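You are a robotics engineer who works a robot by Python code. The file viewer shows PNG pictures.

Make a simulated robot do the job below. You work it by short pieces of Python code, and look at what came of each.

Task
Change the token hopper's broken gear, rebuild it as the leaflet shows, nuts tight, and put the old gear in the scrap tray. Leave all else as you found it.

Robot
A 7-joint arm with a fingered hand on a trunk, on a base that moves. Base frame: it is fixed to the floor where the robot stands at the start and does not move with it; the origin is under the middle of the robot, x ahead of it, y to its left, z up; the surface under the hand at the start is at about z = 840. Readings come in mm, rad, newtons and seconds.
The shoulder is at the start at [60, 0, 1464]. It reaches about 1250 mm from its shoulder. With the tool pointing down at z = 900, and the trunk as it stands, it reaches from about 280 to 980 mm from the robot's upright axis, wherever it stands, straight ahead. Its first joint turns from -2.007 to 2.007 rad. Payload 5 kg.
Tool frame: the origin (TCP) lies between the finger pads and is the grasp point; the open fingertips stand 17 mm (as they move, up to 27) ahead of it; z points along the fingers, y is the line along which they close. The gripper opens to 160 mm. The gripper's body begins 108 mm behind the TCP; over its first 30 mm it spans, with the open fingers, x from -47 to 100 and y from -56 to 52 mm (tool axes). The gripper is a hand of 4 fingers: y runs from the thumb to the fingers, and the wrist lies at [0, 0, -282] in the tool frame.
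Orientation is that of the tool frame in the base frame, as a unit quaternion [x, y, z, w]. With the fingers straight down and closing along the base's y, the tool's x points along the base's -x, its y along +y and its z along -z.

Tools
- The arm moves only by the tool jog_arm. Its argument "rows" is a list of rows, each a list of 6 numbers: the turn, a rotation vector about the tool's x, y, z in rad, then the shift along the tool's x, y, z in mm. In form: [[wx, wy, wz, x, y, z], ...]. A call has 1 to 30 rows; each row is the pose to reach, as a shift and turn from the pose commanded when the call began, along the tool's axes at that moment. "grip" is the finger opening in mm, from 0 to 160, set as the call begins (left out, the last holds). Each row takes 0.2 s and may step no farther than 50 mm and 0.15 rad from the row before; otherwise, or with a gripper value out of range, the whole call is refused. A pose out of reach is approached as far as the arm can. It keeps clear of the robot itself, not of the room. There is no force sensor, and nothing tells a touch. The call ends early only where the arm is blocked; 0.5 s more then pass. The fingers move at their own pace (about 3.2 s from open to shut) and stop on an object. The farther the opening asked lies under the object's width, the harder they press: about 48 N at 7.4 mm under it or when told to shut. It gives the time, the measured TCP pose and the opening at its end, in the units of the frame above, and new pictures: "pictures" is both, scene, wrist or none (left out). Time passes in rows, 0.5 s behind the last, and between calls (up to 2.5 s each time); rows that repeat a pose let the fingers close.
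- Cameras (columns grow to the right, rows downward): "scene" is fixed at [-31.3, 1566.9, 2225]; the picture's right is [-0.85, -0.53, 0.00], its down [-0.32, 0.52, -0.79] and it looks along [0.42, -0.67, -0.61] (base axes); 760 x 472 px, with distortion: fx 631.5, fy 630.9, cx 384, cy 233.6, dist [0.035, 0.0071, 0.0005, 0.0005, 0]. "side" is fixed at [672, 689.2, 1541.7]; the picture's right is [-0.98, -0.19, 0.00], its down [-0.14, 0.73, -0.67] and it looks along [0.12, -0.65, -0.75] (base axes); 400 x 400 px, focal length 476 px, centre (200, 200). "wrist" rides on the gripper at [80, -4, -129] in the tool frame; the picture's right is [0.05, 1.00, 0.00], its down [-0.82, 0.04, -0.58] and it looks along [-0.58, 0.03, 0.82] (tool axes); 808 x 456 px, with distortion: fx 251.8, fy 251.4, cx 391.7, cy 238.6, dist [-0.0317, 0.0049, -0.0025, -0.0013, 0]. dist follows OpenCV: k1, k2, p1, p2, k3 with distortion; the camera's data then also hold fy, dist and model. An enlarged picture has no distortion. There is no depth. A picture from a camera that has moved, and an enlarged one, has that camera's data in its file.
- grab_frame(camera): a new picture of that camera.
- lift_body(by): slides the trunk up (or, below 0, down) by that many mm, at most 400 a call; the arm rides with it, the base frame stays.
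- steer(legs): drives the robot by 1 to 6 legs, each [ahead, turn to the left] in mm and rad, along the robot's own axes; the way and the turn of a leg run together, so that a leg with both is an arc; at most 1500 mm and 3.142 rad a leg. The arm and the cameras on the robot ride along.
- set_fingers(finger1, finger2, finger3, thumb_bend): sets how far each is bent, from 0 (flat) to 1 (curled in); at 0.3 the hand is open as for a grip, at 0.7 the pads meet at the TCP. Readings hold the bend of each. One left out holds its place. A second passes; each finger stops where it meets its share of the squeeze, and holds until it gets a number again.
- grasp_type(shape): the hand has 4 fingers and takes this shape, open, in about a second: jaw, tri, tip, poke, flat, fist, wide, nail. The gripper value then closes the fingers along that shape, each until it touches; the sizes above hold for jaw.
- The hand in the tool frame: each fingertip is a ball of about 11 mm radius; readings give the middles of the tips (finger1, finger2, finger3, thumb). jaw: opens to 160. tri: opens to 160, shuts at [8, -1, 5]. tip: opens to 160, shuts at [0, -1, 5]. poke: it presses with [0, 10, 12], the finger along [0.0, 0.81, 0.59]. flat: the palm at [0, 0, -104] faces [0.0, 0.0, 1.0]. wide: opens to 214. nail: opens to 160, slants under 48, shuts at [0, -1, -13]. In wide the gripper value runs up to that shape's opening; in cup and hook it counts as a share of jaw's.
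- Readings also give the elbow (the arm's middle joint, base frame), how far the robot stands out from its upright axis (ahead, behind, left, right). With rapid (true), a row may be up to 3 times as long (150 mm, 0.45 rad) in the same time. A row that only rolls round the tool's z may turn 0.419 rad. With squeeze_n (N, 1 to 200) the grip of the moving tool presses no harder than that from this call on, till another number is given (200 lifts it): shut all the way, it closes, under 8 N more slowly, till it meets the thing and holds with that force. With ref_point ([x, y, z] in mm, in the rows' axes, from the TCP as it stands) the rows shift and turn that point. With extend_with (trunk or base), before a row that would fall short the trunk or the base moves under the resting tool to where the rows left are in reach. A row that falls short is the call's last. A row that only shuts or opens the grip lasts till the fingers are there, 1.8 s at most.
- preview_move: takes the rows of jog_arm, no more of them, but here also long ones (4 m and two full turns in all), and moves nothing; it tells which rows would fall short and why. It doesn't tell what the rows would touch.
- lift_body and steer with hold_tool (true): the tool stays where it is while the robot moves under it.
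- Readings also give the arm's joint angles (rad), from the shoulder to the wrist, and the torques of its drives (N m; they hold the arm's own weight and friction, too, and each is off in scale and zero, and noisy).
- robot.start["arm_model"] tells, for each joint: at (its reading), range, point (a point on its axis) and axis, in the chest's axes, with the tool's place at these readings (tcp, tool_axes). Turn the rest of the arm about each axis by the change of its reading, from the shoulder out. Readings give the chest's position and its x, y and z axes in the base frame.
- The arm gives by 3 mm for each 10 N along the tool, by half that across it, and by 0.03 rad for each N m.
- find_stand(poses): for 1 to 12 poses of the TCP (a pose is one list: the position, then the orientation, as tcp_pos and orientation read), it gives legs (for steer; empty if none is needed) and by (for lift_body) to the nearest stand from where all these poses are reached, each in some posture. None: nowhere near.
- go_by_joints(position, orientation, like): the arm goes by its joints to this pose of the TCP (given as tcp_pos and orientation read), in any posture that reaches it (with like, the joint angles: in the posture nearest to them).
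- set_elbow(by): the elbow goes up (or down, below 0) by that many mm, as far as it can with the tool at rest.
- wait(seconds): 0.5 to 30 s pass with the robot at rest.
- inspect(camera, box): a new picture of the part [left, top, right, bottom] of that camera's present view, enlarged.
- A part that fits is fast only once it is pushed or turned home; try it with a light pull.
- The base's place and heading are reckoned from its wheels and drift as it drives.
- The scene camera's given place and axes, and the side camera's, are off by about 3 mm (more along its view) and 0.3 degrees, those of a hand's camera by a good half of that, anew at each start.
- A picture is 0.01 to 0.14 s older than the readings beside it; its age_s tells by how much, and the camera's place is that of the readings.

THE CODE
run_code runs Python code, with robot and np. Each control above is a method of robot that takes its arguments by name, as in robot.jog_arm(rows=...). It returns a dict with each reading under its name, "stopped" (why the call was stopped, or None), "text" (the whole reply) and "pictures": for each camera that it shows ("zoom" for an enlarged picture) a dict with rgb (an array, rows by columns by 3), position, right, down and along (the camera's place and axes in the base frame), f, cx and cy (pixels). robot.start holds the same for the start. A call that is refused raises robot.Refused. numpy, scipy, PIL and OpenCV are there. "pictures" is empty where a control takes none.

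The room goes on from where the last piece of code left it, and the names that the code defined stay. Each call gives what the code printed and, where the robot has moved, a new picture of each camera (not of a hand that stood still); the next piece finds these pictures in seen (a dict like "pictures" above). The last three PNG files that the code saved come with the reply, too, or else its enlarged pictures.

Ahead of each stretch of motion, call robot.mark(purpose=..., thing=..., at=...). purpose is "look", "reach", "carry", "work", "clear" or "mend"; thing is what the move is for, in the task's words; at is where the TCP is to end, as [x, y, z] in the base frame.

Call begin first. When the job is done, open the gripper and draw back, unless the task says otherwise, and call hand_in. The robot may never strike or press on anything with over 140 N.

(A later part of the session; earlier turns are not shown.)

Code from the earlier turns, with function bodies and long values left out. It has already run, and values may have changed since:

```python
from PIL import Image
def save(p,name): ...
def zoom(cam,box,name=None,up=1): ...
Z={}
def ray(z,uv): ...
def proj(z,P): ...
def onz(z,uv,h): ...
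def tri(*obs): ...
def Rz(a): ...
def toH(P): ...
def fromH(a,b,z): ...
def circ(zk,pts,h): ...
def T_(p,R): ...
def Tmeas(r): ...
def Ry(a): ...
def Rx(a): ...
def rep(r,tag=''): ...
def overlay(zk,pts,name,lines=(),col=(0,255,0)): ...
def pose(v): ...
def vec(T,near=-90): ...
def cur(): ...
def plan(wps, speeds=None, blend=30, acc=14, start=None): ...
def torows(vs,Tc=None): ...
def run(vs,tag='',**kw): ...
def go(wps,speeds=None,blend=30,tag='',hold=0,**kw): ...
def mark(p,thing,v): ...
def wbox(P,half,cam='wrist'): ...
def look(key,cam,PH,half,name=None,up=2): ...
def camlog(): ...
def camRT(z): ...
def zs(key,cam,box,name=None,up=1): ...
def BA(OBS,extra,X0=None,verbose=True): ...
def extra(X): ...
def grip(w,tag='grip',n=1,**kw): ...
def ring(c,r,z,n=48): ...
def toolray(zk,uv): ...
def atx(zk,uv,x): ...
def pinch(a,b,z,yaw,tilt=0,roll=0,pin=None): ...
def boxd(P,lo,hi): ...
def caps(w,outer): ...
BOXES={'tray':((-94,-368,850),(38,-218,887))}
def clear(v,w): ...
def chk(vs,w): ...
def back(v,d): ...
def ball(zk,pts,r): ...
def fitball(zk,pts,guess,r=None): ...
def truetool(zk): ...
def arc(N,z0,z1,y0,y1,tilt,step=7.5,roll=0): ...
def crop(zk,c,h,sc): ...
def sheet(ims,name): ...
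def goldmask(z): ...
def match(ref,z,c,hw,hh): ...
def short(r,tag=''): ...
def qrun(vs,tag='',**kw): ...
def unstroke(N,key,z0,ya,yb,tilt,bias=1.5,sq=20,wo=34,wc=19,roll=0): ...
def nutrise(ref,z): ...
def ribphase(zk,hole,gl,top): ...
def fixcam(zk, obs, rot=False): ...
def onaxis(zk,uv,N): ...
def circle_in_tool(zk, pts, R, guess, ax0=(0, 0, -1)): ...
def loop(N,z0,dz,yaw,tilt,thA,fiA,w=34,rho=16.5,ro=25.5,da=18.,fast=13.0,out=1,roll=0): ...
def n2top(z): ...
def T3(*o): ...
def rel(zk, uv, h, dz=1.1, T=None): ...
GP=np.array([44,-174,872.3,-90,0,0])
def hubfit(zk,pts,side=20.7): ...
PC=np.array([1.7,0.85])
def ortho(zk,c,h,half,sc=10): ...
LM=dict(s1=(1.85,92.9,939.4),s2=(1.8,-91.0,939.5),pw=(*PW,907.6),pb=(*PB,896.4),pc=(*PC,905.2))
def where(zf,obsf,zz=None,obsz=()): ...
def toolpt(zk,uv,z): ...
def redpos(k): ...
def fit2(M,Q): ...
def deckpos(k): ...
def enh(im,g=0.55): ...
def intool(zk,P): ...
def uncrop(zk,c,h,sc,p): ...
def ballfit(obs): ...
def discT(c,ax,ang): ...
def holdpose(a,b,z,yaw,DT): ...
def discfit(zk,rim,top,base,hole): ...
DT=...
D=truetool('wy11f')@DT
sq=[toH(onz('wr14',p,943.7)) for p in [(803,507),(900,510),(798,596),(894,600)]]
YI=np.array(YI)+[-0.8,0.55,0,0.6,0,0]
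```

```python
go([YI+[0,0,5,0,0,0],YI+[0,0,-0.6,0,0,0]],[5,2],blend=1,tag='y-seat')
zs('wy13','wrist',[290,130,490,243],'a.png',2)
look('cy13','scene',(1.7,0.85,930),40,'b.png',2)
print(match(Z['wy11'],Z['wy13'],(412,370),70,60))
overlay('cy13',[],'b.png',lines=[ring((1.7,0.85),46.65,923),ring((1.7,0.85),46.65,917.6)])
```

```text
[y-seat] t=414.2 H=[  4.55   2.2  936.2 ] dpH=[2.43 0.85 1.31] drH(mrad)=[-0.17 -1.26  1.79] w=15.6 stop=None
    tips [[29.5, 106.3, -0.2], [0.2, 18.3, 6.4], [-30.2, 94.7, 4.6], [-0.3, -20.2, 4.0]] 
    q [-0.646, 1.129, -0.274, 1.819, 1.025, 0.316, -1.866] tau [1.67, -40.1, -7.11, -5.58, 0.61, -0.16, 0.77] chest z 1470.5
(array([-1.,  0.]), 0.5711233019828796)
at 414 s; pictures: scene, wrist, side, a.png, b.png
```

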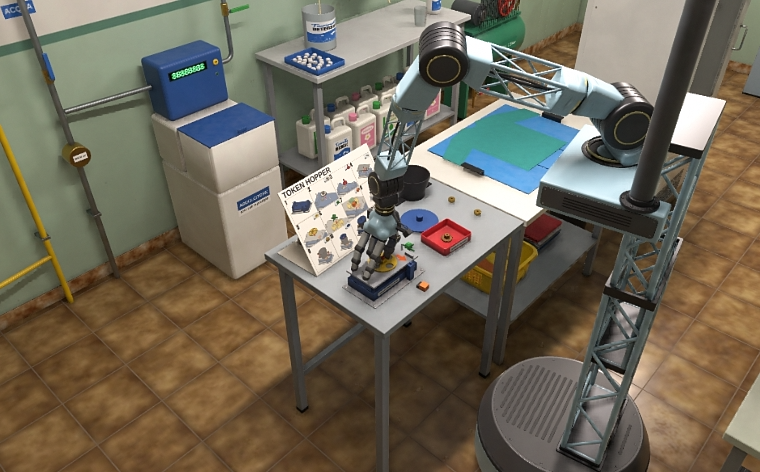

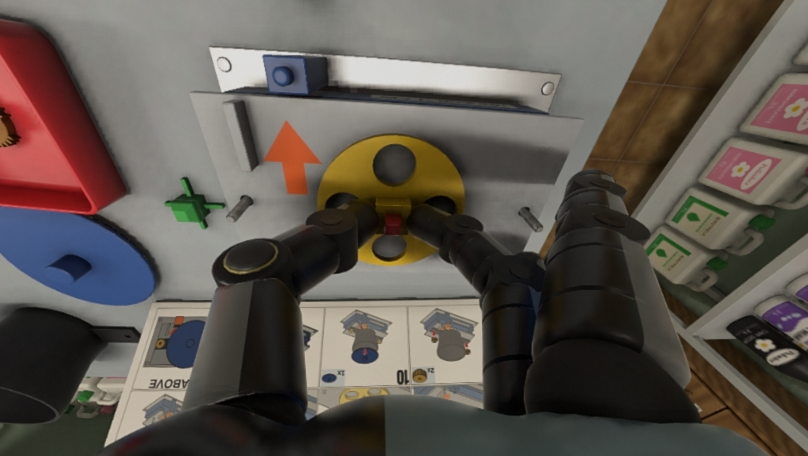

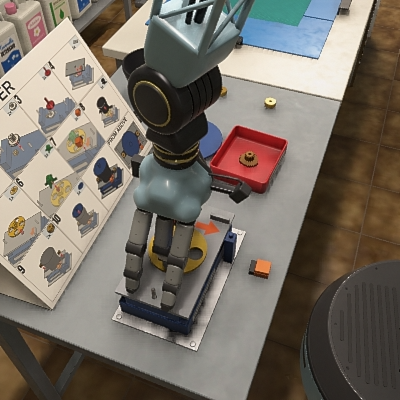

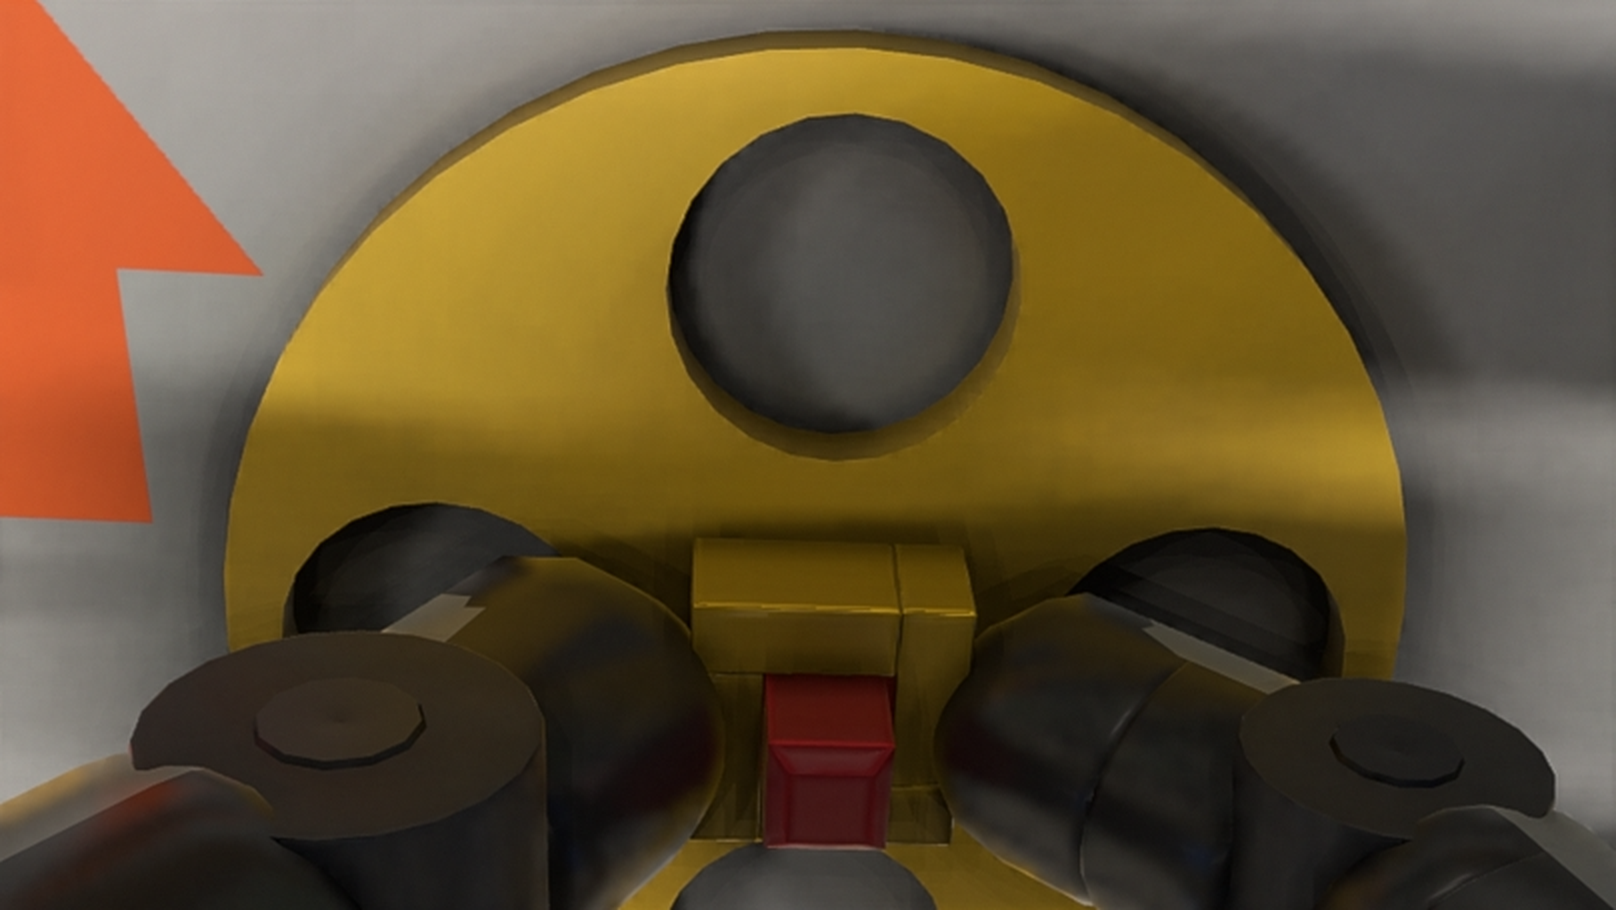

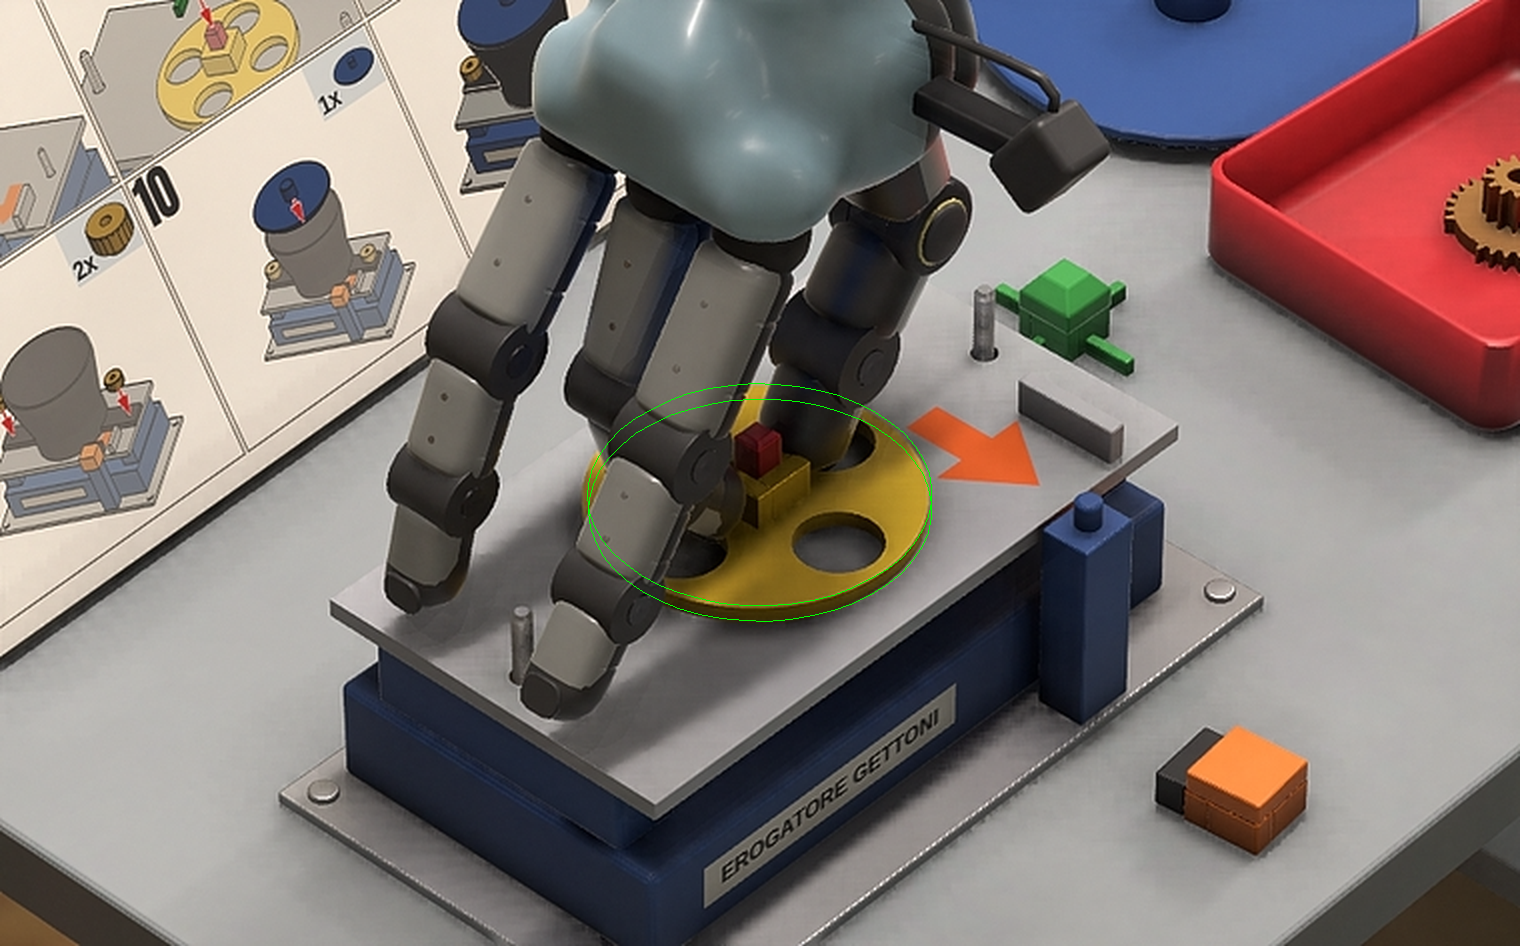

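```python
look('cg7','scene',(42,-174,862),20,'a.png',2)
look('wg7','wrist',(42,-174,862),30,'b.png',2)
im=Image.fromarray(np.asarray(Z['wg6']['rgb']).astype(np.uint8)); im.resize((im.width*2,im.height*2),Image.LANCZOS).save('c.png')
print([k for k in Z if 'g' in k])
print(GP)
```

```text
['sc_g', 'si_g', 'wg', 'wg1', 'wg1f', 'wg2', 'sg2', 'sg3', 'wg3', 'wg4', 'sg4', 'sg5', 'wg5', 'wg6', 'sgear', 'cgear', 'sng', 'cng', 'cgear2', 'sgear2', 'cg7', 'wg7']
[  44.  -174.   872.3  -90.     0.     0. ]
at 414 s; pictures: a.png, b.png, c.png
```

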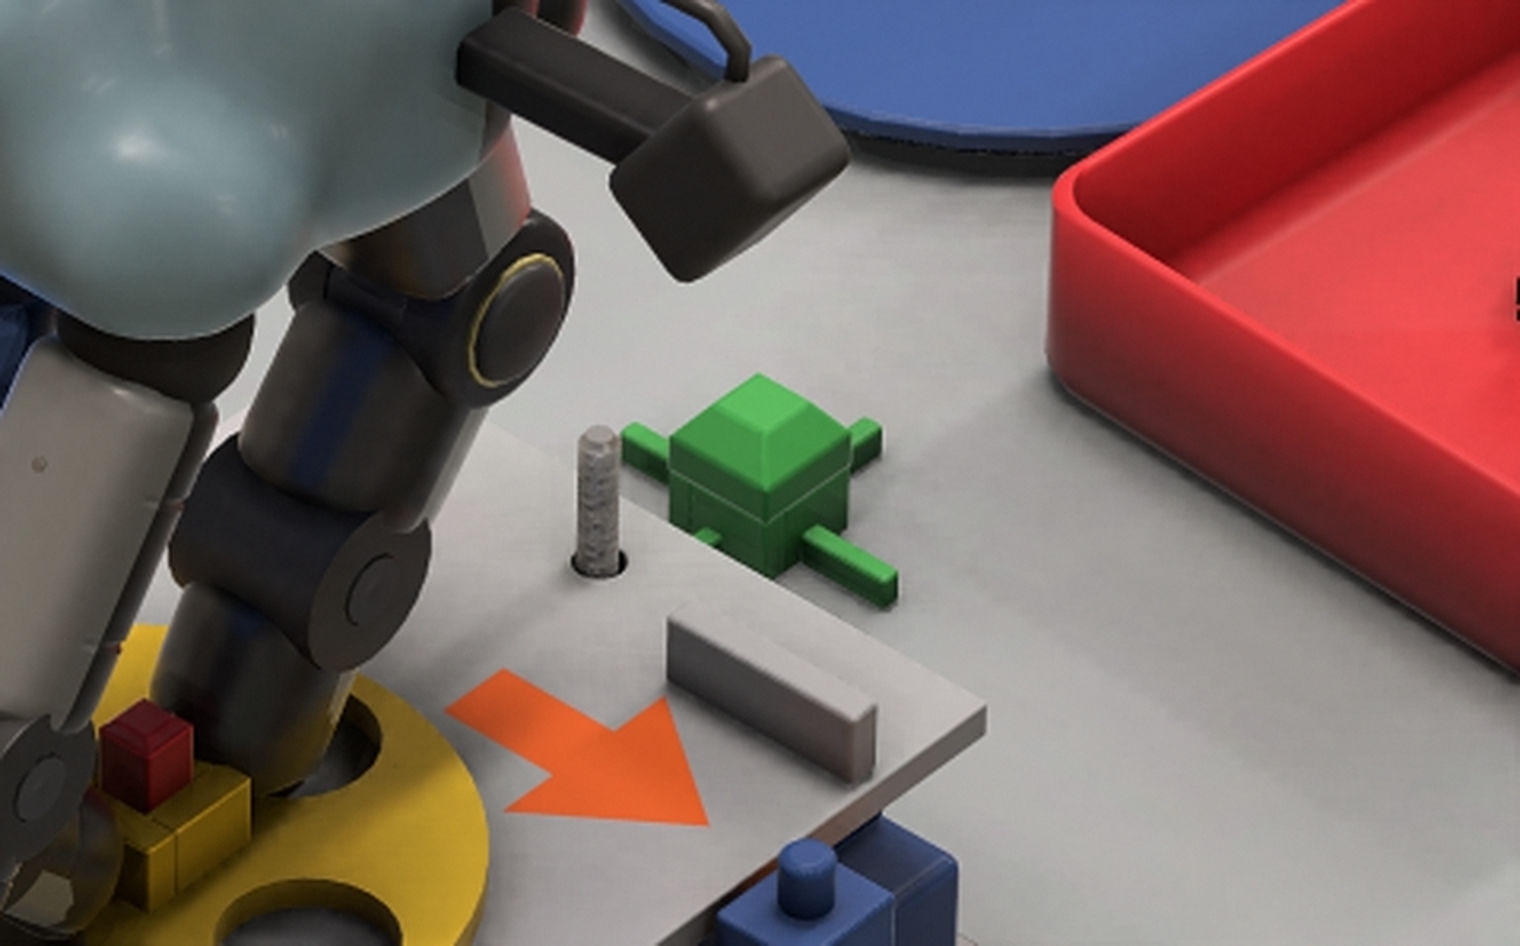

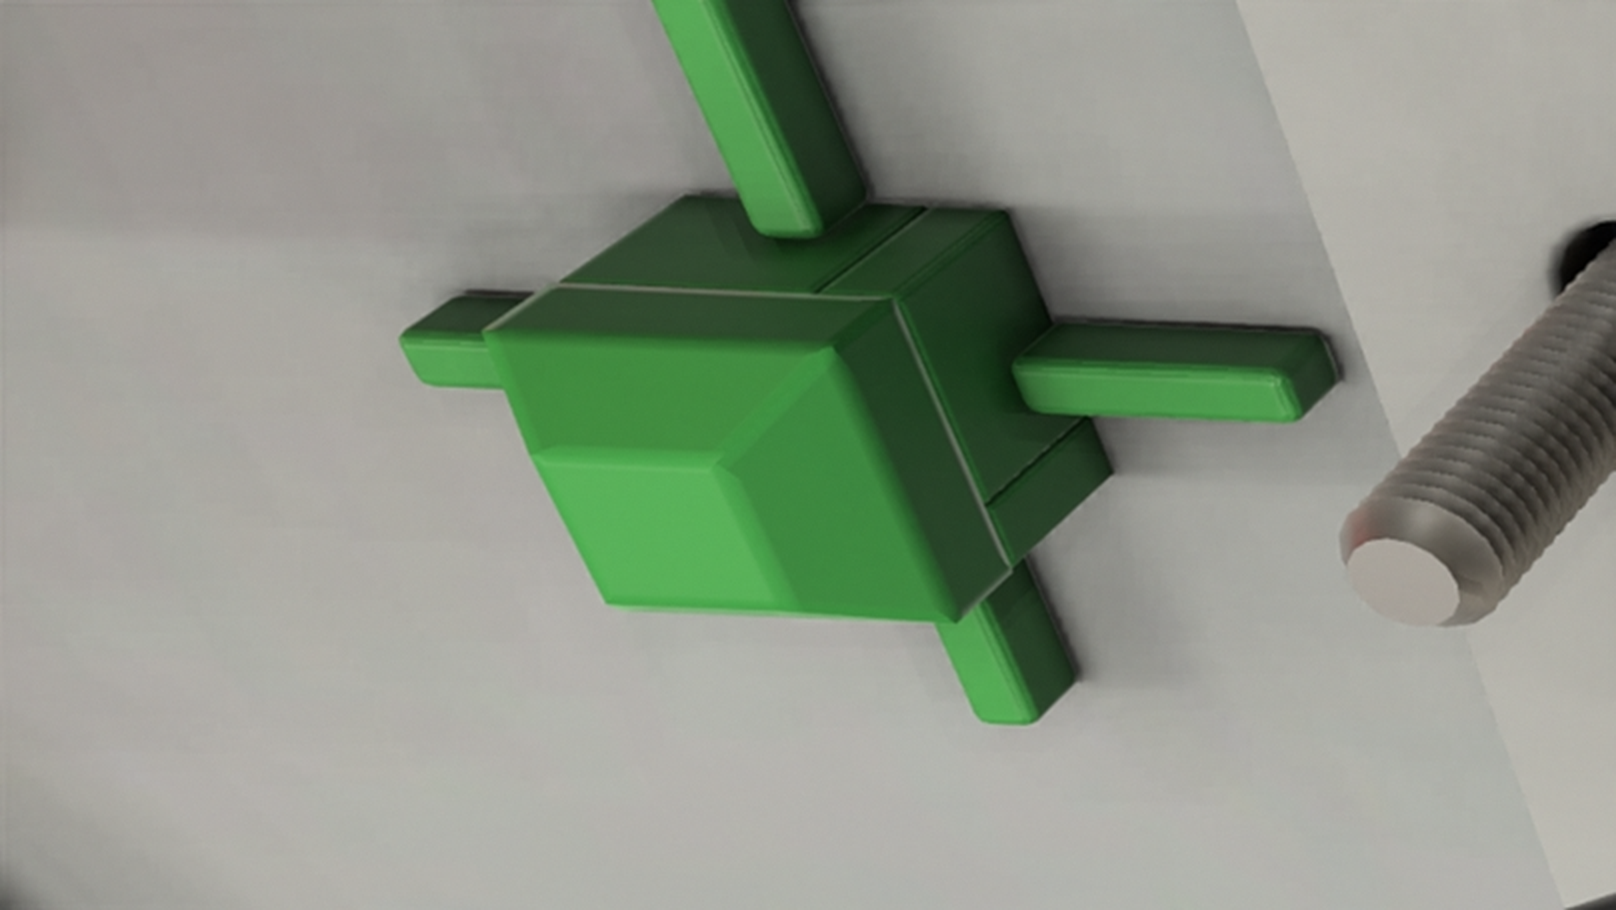

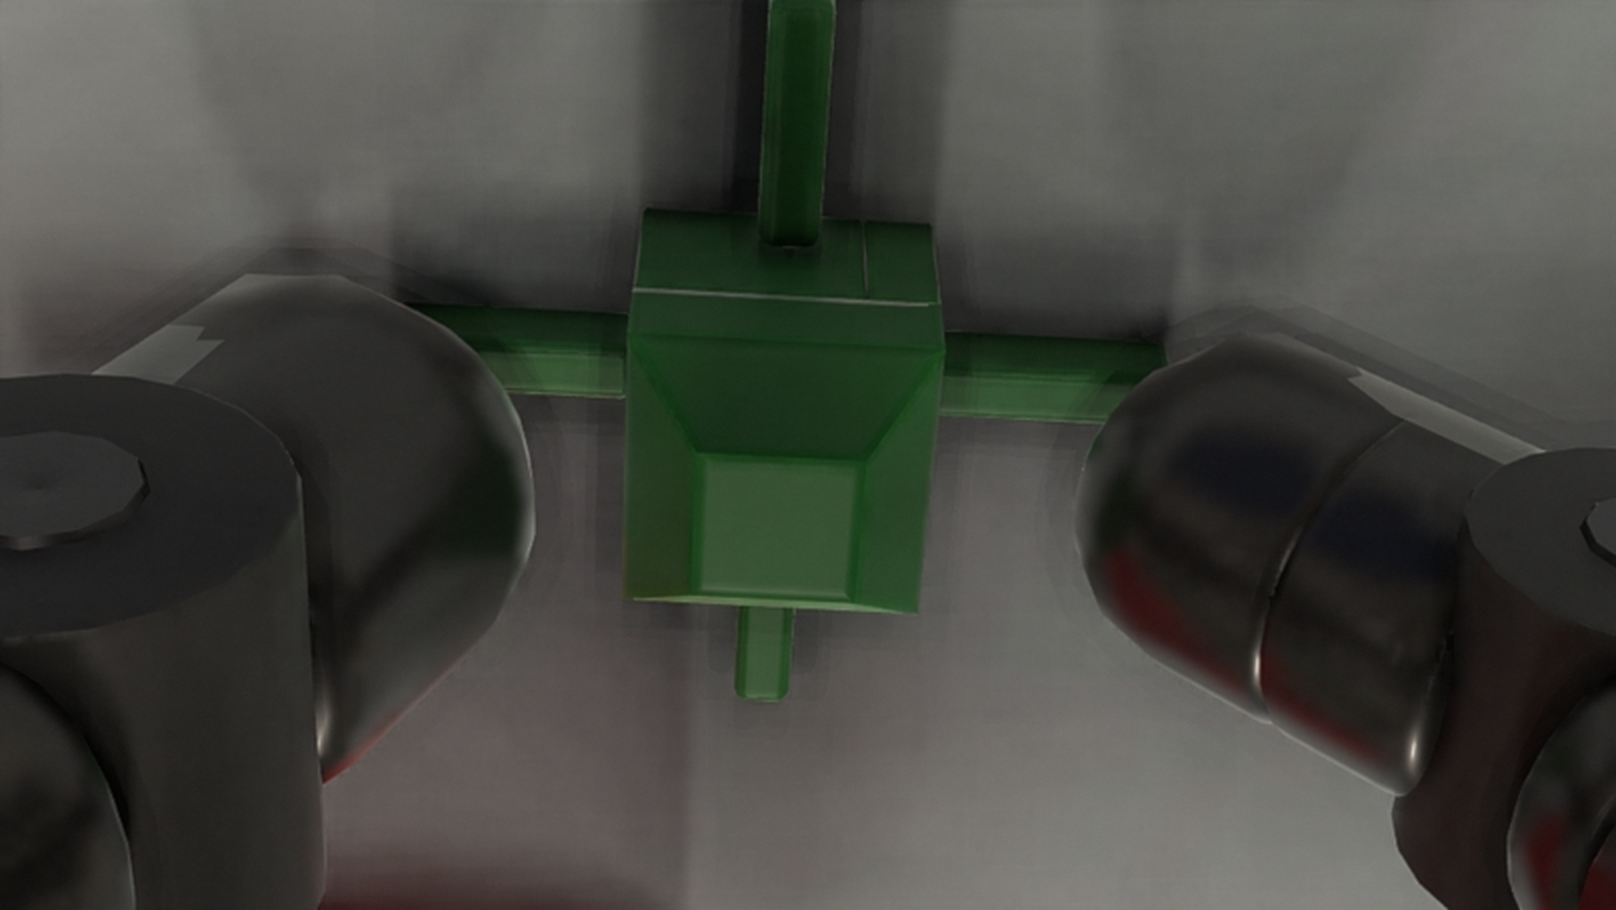

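```python
for s,w in [((850,433),(486,331)),((765,483),(834,345)),((670,437),(955,622)),((797,400),(533,458)),((765,428),(720,463)),((724,401),(795,610)),((758,375),(608,603))]:
    print(T3(('cg7',s),('wg7',w)), toH(onz('cg7',s,867.7 if s[1]>430 else 873.7)).round(1), toH(onz('wg7',w,867.7 if s[1]>430 else 873.7)).round(1))
for k in ('wg4','wg5'):
    im=Image.fromarray(np.asarray(Z[k]['rgb']).astype(np.uint8)); im.resize((im.width*2,im.height*2),Image.LANCZOS).save('a.png' if k=='wg4' else 'b.png'); print(k,Z[k]['f'],Z[k]['cx'],Z[k]['cy'],Z[k]['up'])
print(Z['wg6']['f'],Z['wg6']['cx'],Z['wg6']['cy'],Z['wy13']['f'],Z['wy13']['cx'],Z['wy13']['cy'])
for p in [(629,341),(945,351),(918,611),(626,598)]: print(toolpt('wg6',p,5.6).round(2), toH(onz('wg6',p,867.7)).round(1))
```

```text
(array([  23.4, -172.3,  881. ]), np.float64(0.4)) [  33.9 -184.7  867.7] [  31.  -184.6  867.7]
(array([  21.2, -151.1,  885.3]), np.float64(0.5)) [  35.4 -167.4  867.7] [  31.  -165.6  867.7]
(array([  44.6, -158. ,  876.9]), np.float64(0.9)) [  52.7 -166.2  867.7] [  50.1 -165.9  867.7]
(array([  22.3, -159.5,  895.5]), np.float64(1.0)) [  39.9 -179.5  873.7] [  35.7 -180.3  873.7]
(array([  25.6, -155.8,  890.2]), np.float64(0.4)) [  39.  -171.3  873.7] [  35.6 -170.1  873.7]
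(array([  35.8, -157.8,  888.3]), np.float64(0.2)) [  47.6 -172.1  873.7] [  45.6 -169.9  873.7]
(array([  35.4, -165.8,  889.1]), np.float64(0.6)) [  47.9 -180.1  873.7] [  45.5 -180.3  873.7]
wg4 1265.9 395.4 382.1 2
wg5 1265.9 408.1 353.1 2
1265.9 398.8 340.6 1005.0 409.9 437.2
[ 10.23 -10.75   5.6 ] [  32.8 -165.   867.7]
[10.53  7.94  5.6 ] [  51.9 -164.7  867.7]
[-7.96  7.8   5.6 ] [  51.7 -183.6  867.7]
[ -7.92 -10.7    5.6 ] [  32.8 -183.6  867.7]
at 414 s; pictures: a.png, b.png
```

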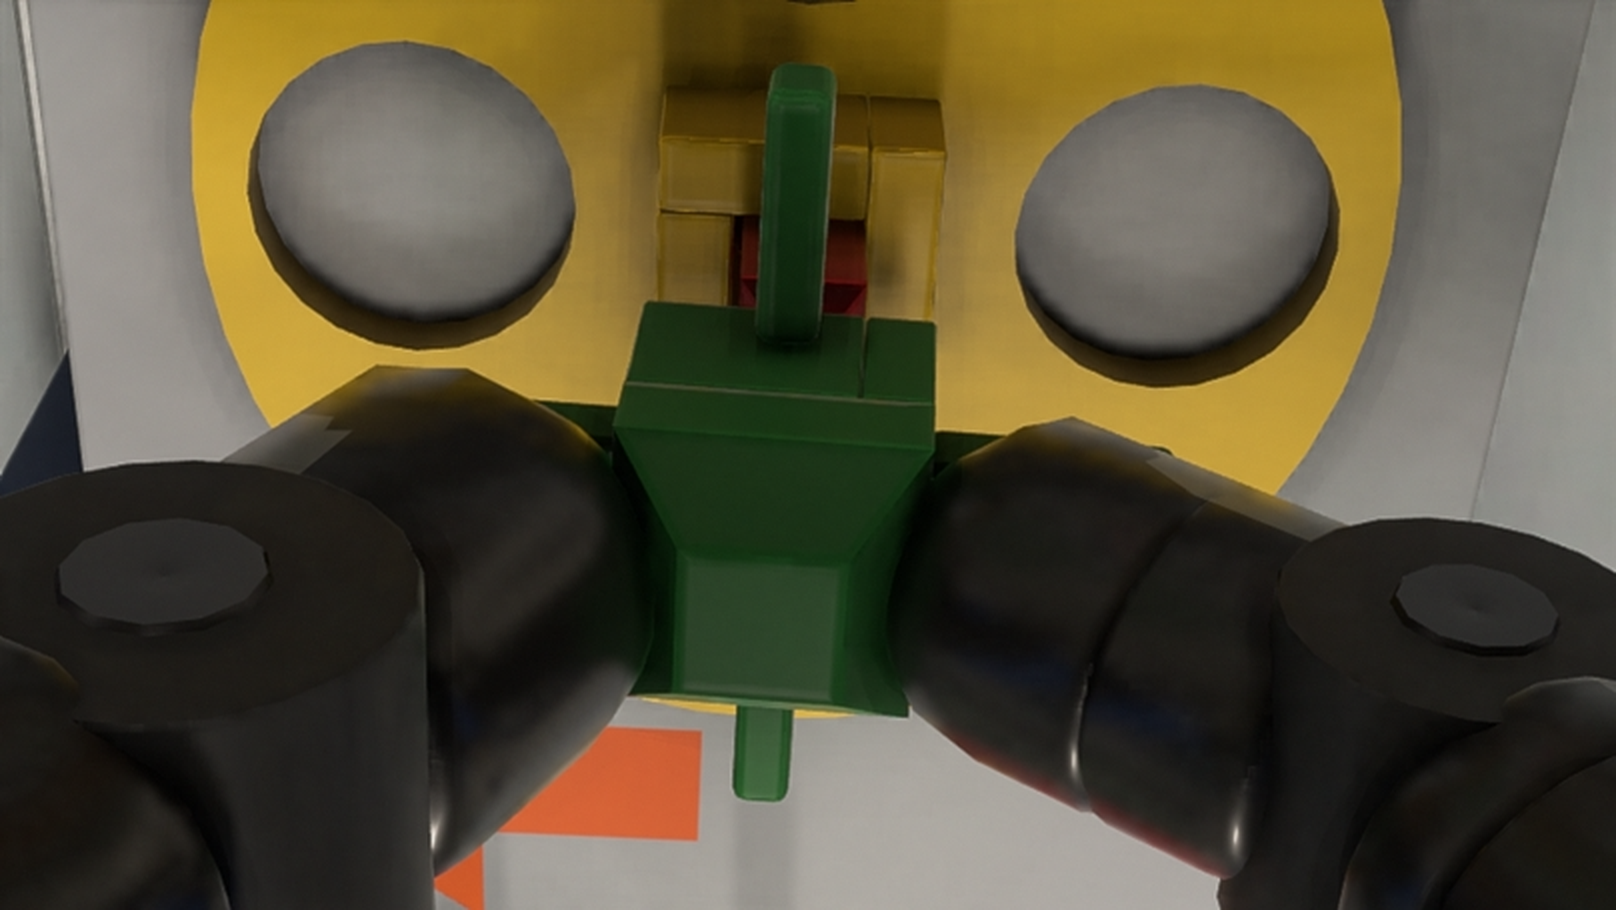

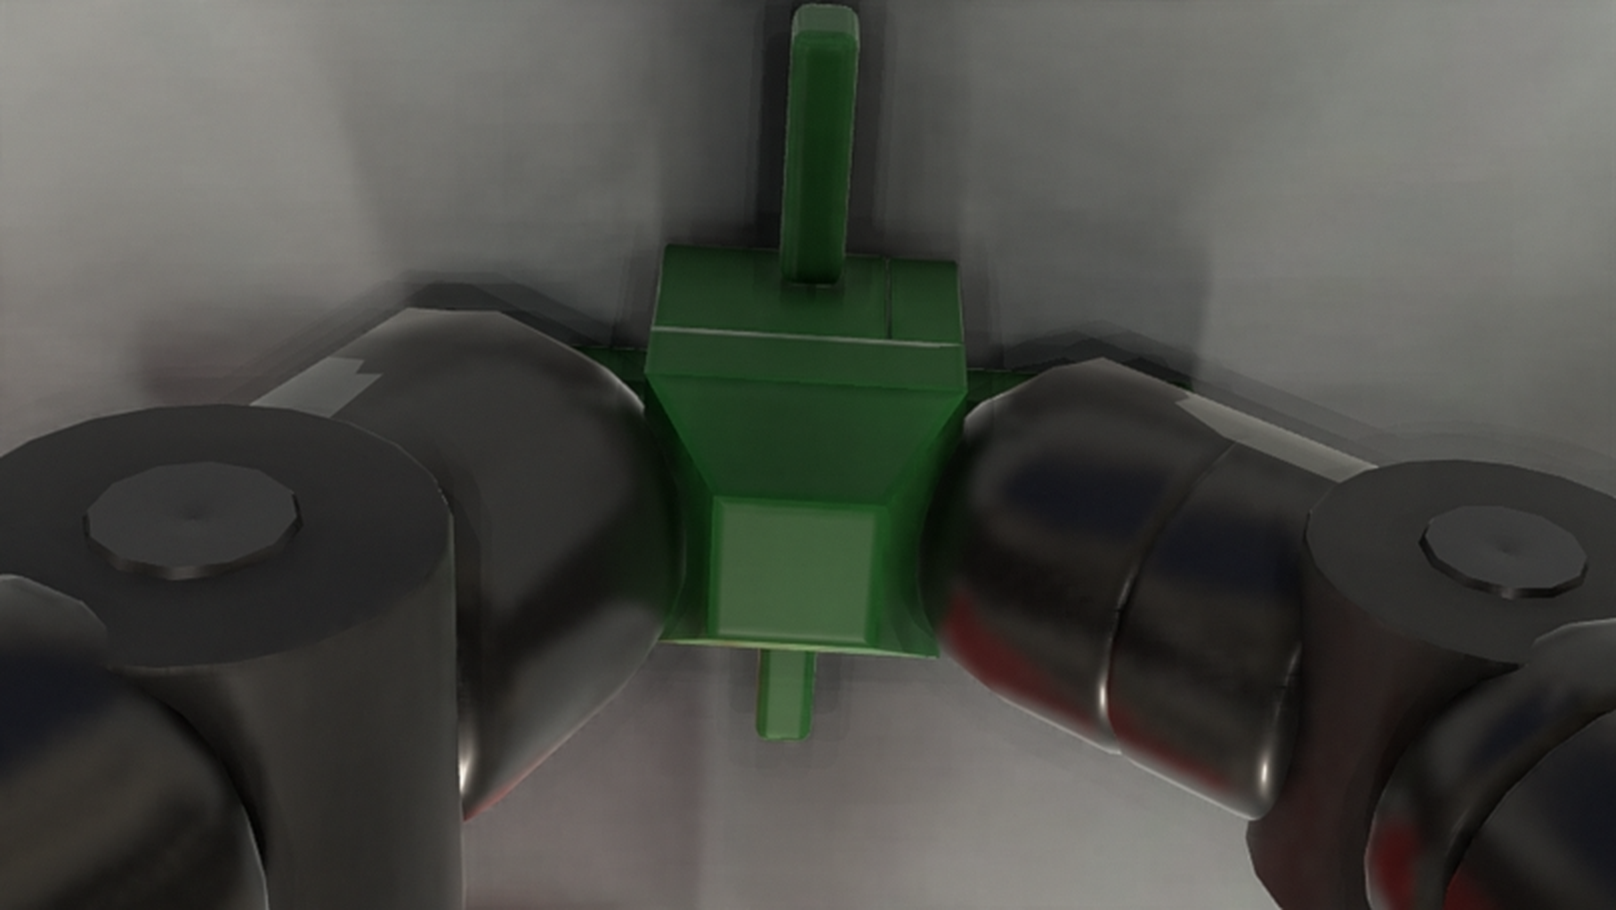

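```python
GG=np.array([43.5,-175.4,870.6,-90,0,-2.0])
c=cur()
vs=plan([c+[0,0,45,0,0,0],(30,-110,975,-62,0,-2),GG+[0,0,75,0,0,0],GG+[0,0,14,0,0,0]],[14,42,42,25],blend=[18,40,35])
chk(vs,30)
mark('clear','yellow disc',c+[0,0,45,0,0,0])
run([c+[0.4,0.2,0.4,0,0,0],c+[0.8,0.3,0.8,0,0,0],c+[1,0.3,1,0,0,0]],'y-release',grip=31)
zs('wy14','wrist',[290,130,490,243],'a.png',2)
look('cy14','scene',(1.7,0.85,930),40,None,2)
overlay('cy14',[],'b.png',lines=[ring((1.7,0.85),46.65,923),ring((1.7,0.85),46.65,917.6)])
```

```text
19 rows; clearance bowl,deck,orange,rib,leaflet,table,boxes [1009.    12.5   44.6   39.9   17.6   18.4   15.5] [ 0  0  0  7 18 18  0]
[y-release] t=416.3 H=[  3.82   1.24 936.1 ] dpH=[ 0.69 -0.41  0.21] drH(mrad)=[-0.17 -1.26  1.79] w=32.6 stop=None
    tips [[29.9, 121.0, -12.1], [0.5, 26.2, 6.8], [-31.0, 121.9, -11.6], [-0.1, -30.3, 4.3]] 
    q [-0.648, 1.131, -0.278, 1.817, 1.023, 0.319, -1.862] tau [1.31, -42.07, -7.14, -5.27, 0.55, -0.02, 0.76] chest z 1470.4
at 416 s; pictures: scene, wrist, side, a.png, b.png
```

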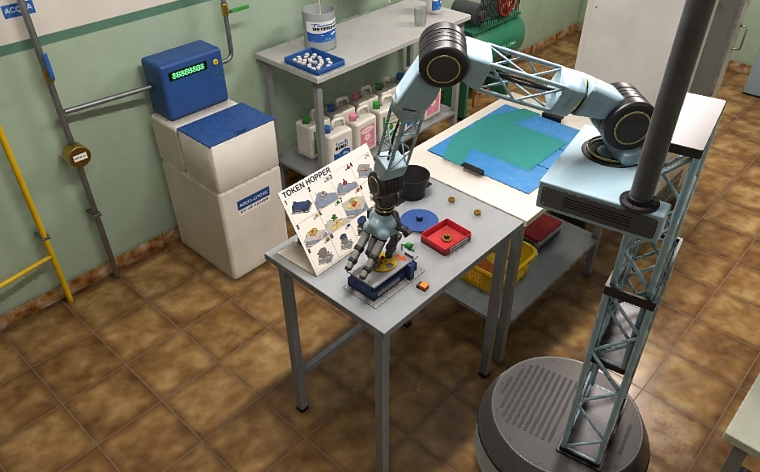

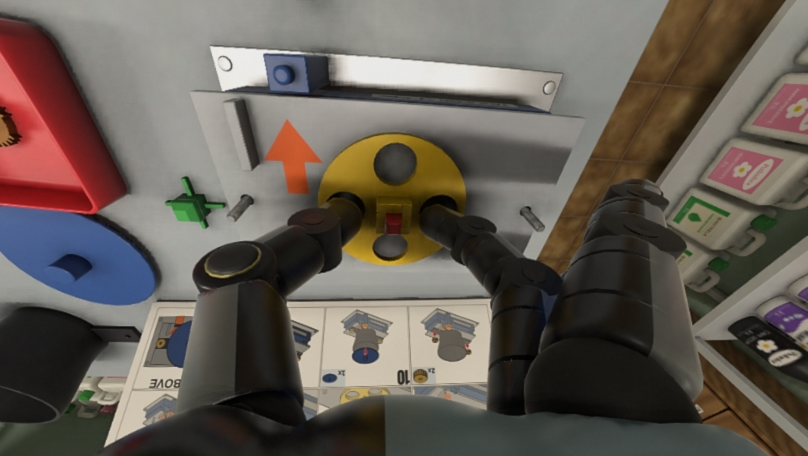

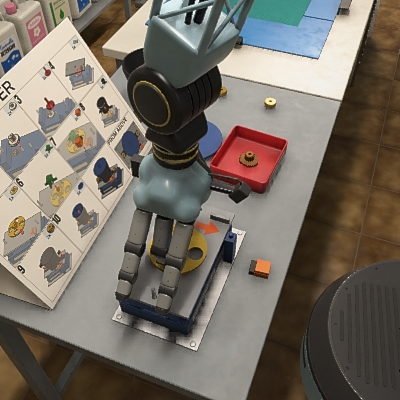

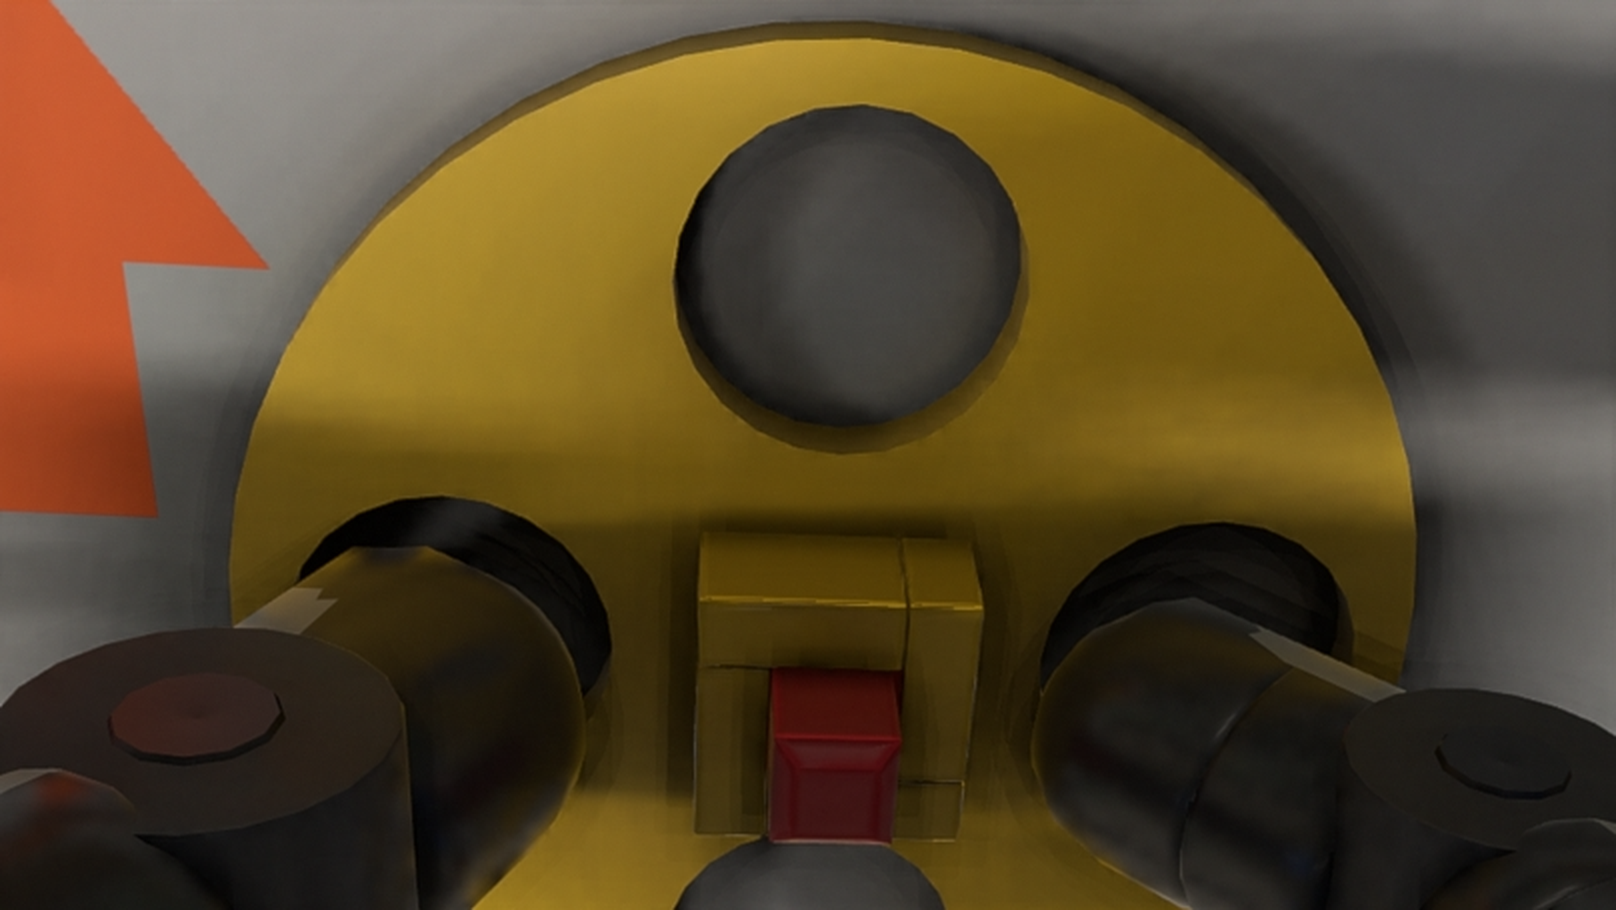

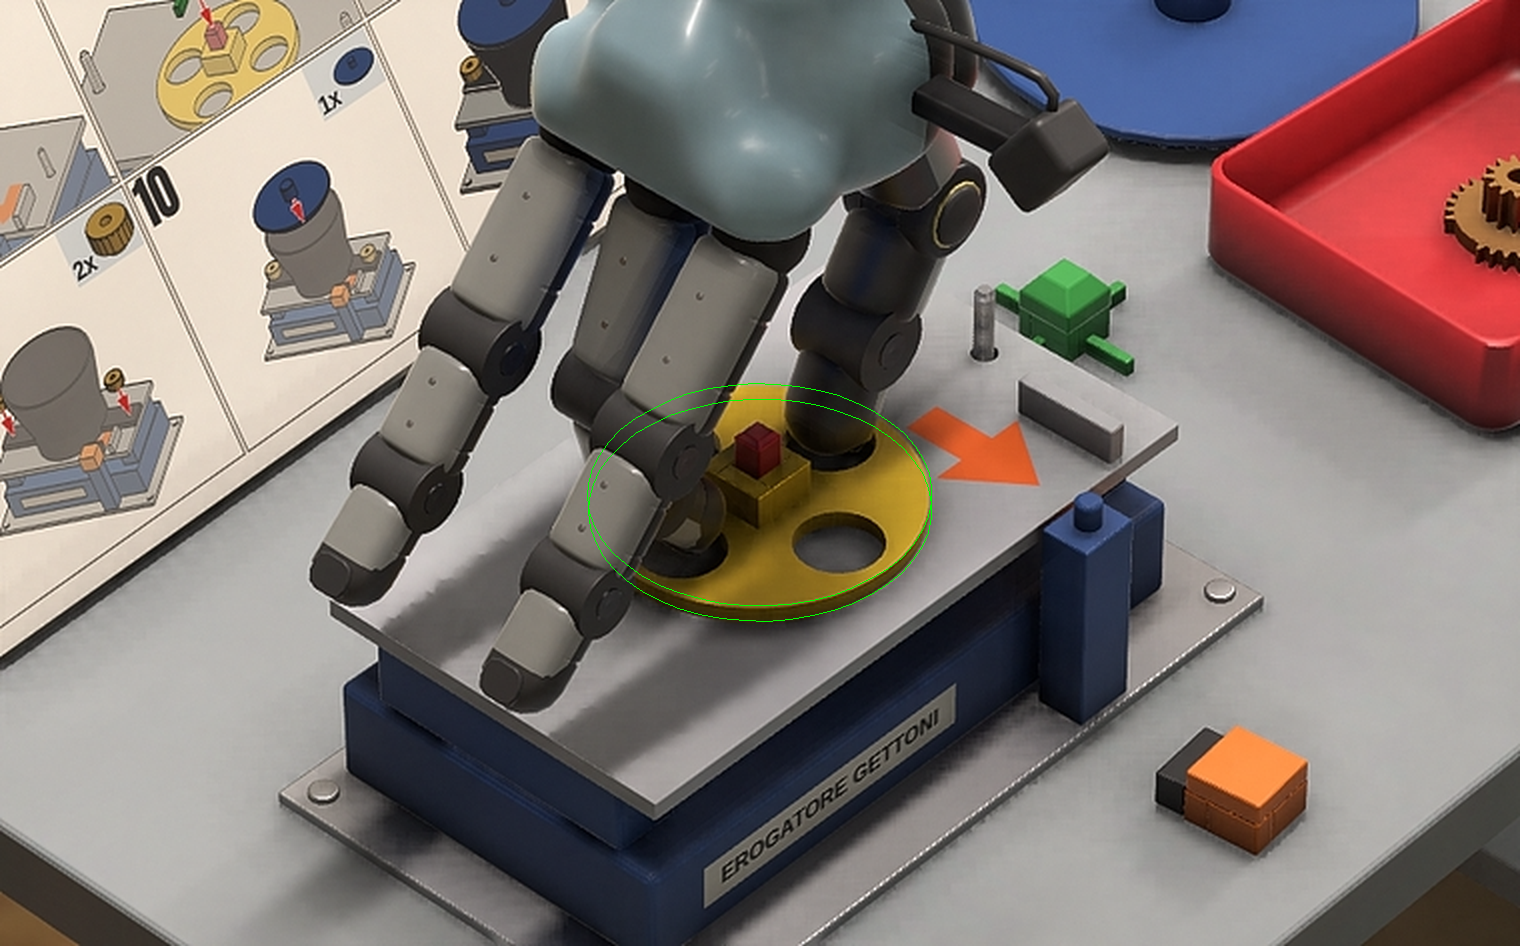

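```python
c=cur()
vs=plan([c+[0,0,45,0,0,0],(30,-110,975,-62,0,-2),GG+[0,0,75,0,0,0],GG+[0,0,14,0,0,0]],[16,42,42,25],blend=[16,40,35])
run(vs[:4],'y-clear')
mark('reach','green stirrer',GG)
run(vs[4:],'g-hover',grip=27)
zs('wg8','wrist',[290,100,490,213],'a.png',2)
look('cy15','scene',(1.7,0.85,930),25,'b.png',2)
look('cg8','scene',(42,-174,870),25,'c.png',2)
```

```text
[y-clear] t=417.6 H=[  7.23 -10.32 981.9 ] dpH=[ 1.25 -0.11  1.63] drH(mrad)=[-0.62 -2.35 -2.94] w=30.0 stop=None
    tips [[29.4, 122.4, -11.6], [0.5, 26.2, 6.8], [-31.0, 121.9, -11.6], [0.6, -28.2, 4.0]] 
    q [-0.682, 1.058, -0.342, 1.874, 1.03, 0.368, -1.756] tau [1.09, -41.18, -8.29, -5.49, 0.6, 0.06, 0.69] chest z 1472.0
[g-hover] t=421.1 H=[  42.14 -175.21  884.3 ] dpH=[-1.36  0.19 -0.3 ] drH(mrad)=[-1.19  2.13  0.3 ] w=26.3 stop=None
    tips [[29.8, 124.8, -15.6], [-0.2, 24.0, 6.4], [-30.3, 125.8, -15.5], [-0.1, -25.8, 4.0]] 
    q [-0.522, 1.262, -0.435, 1.864, 1.539, 0.394, -0.958] tau [1.9, -41.13, -10.83, -2.69, 0.51, -0.2, 0.74] chest z 1472.3
at 421 s; pictures: scene, wrist, side, a.png, b.png, c.png
```

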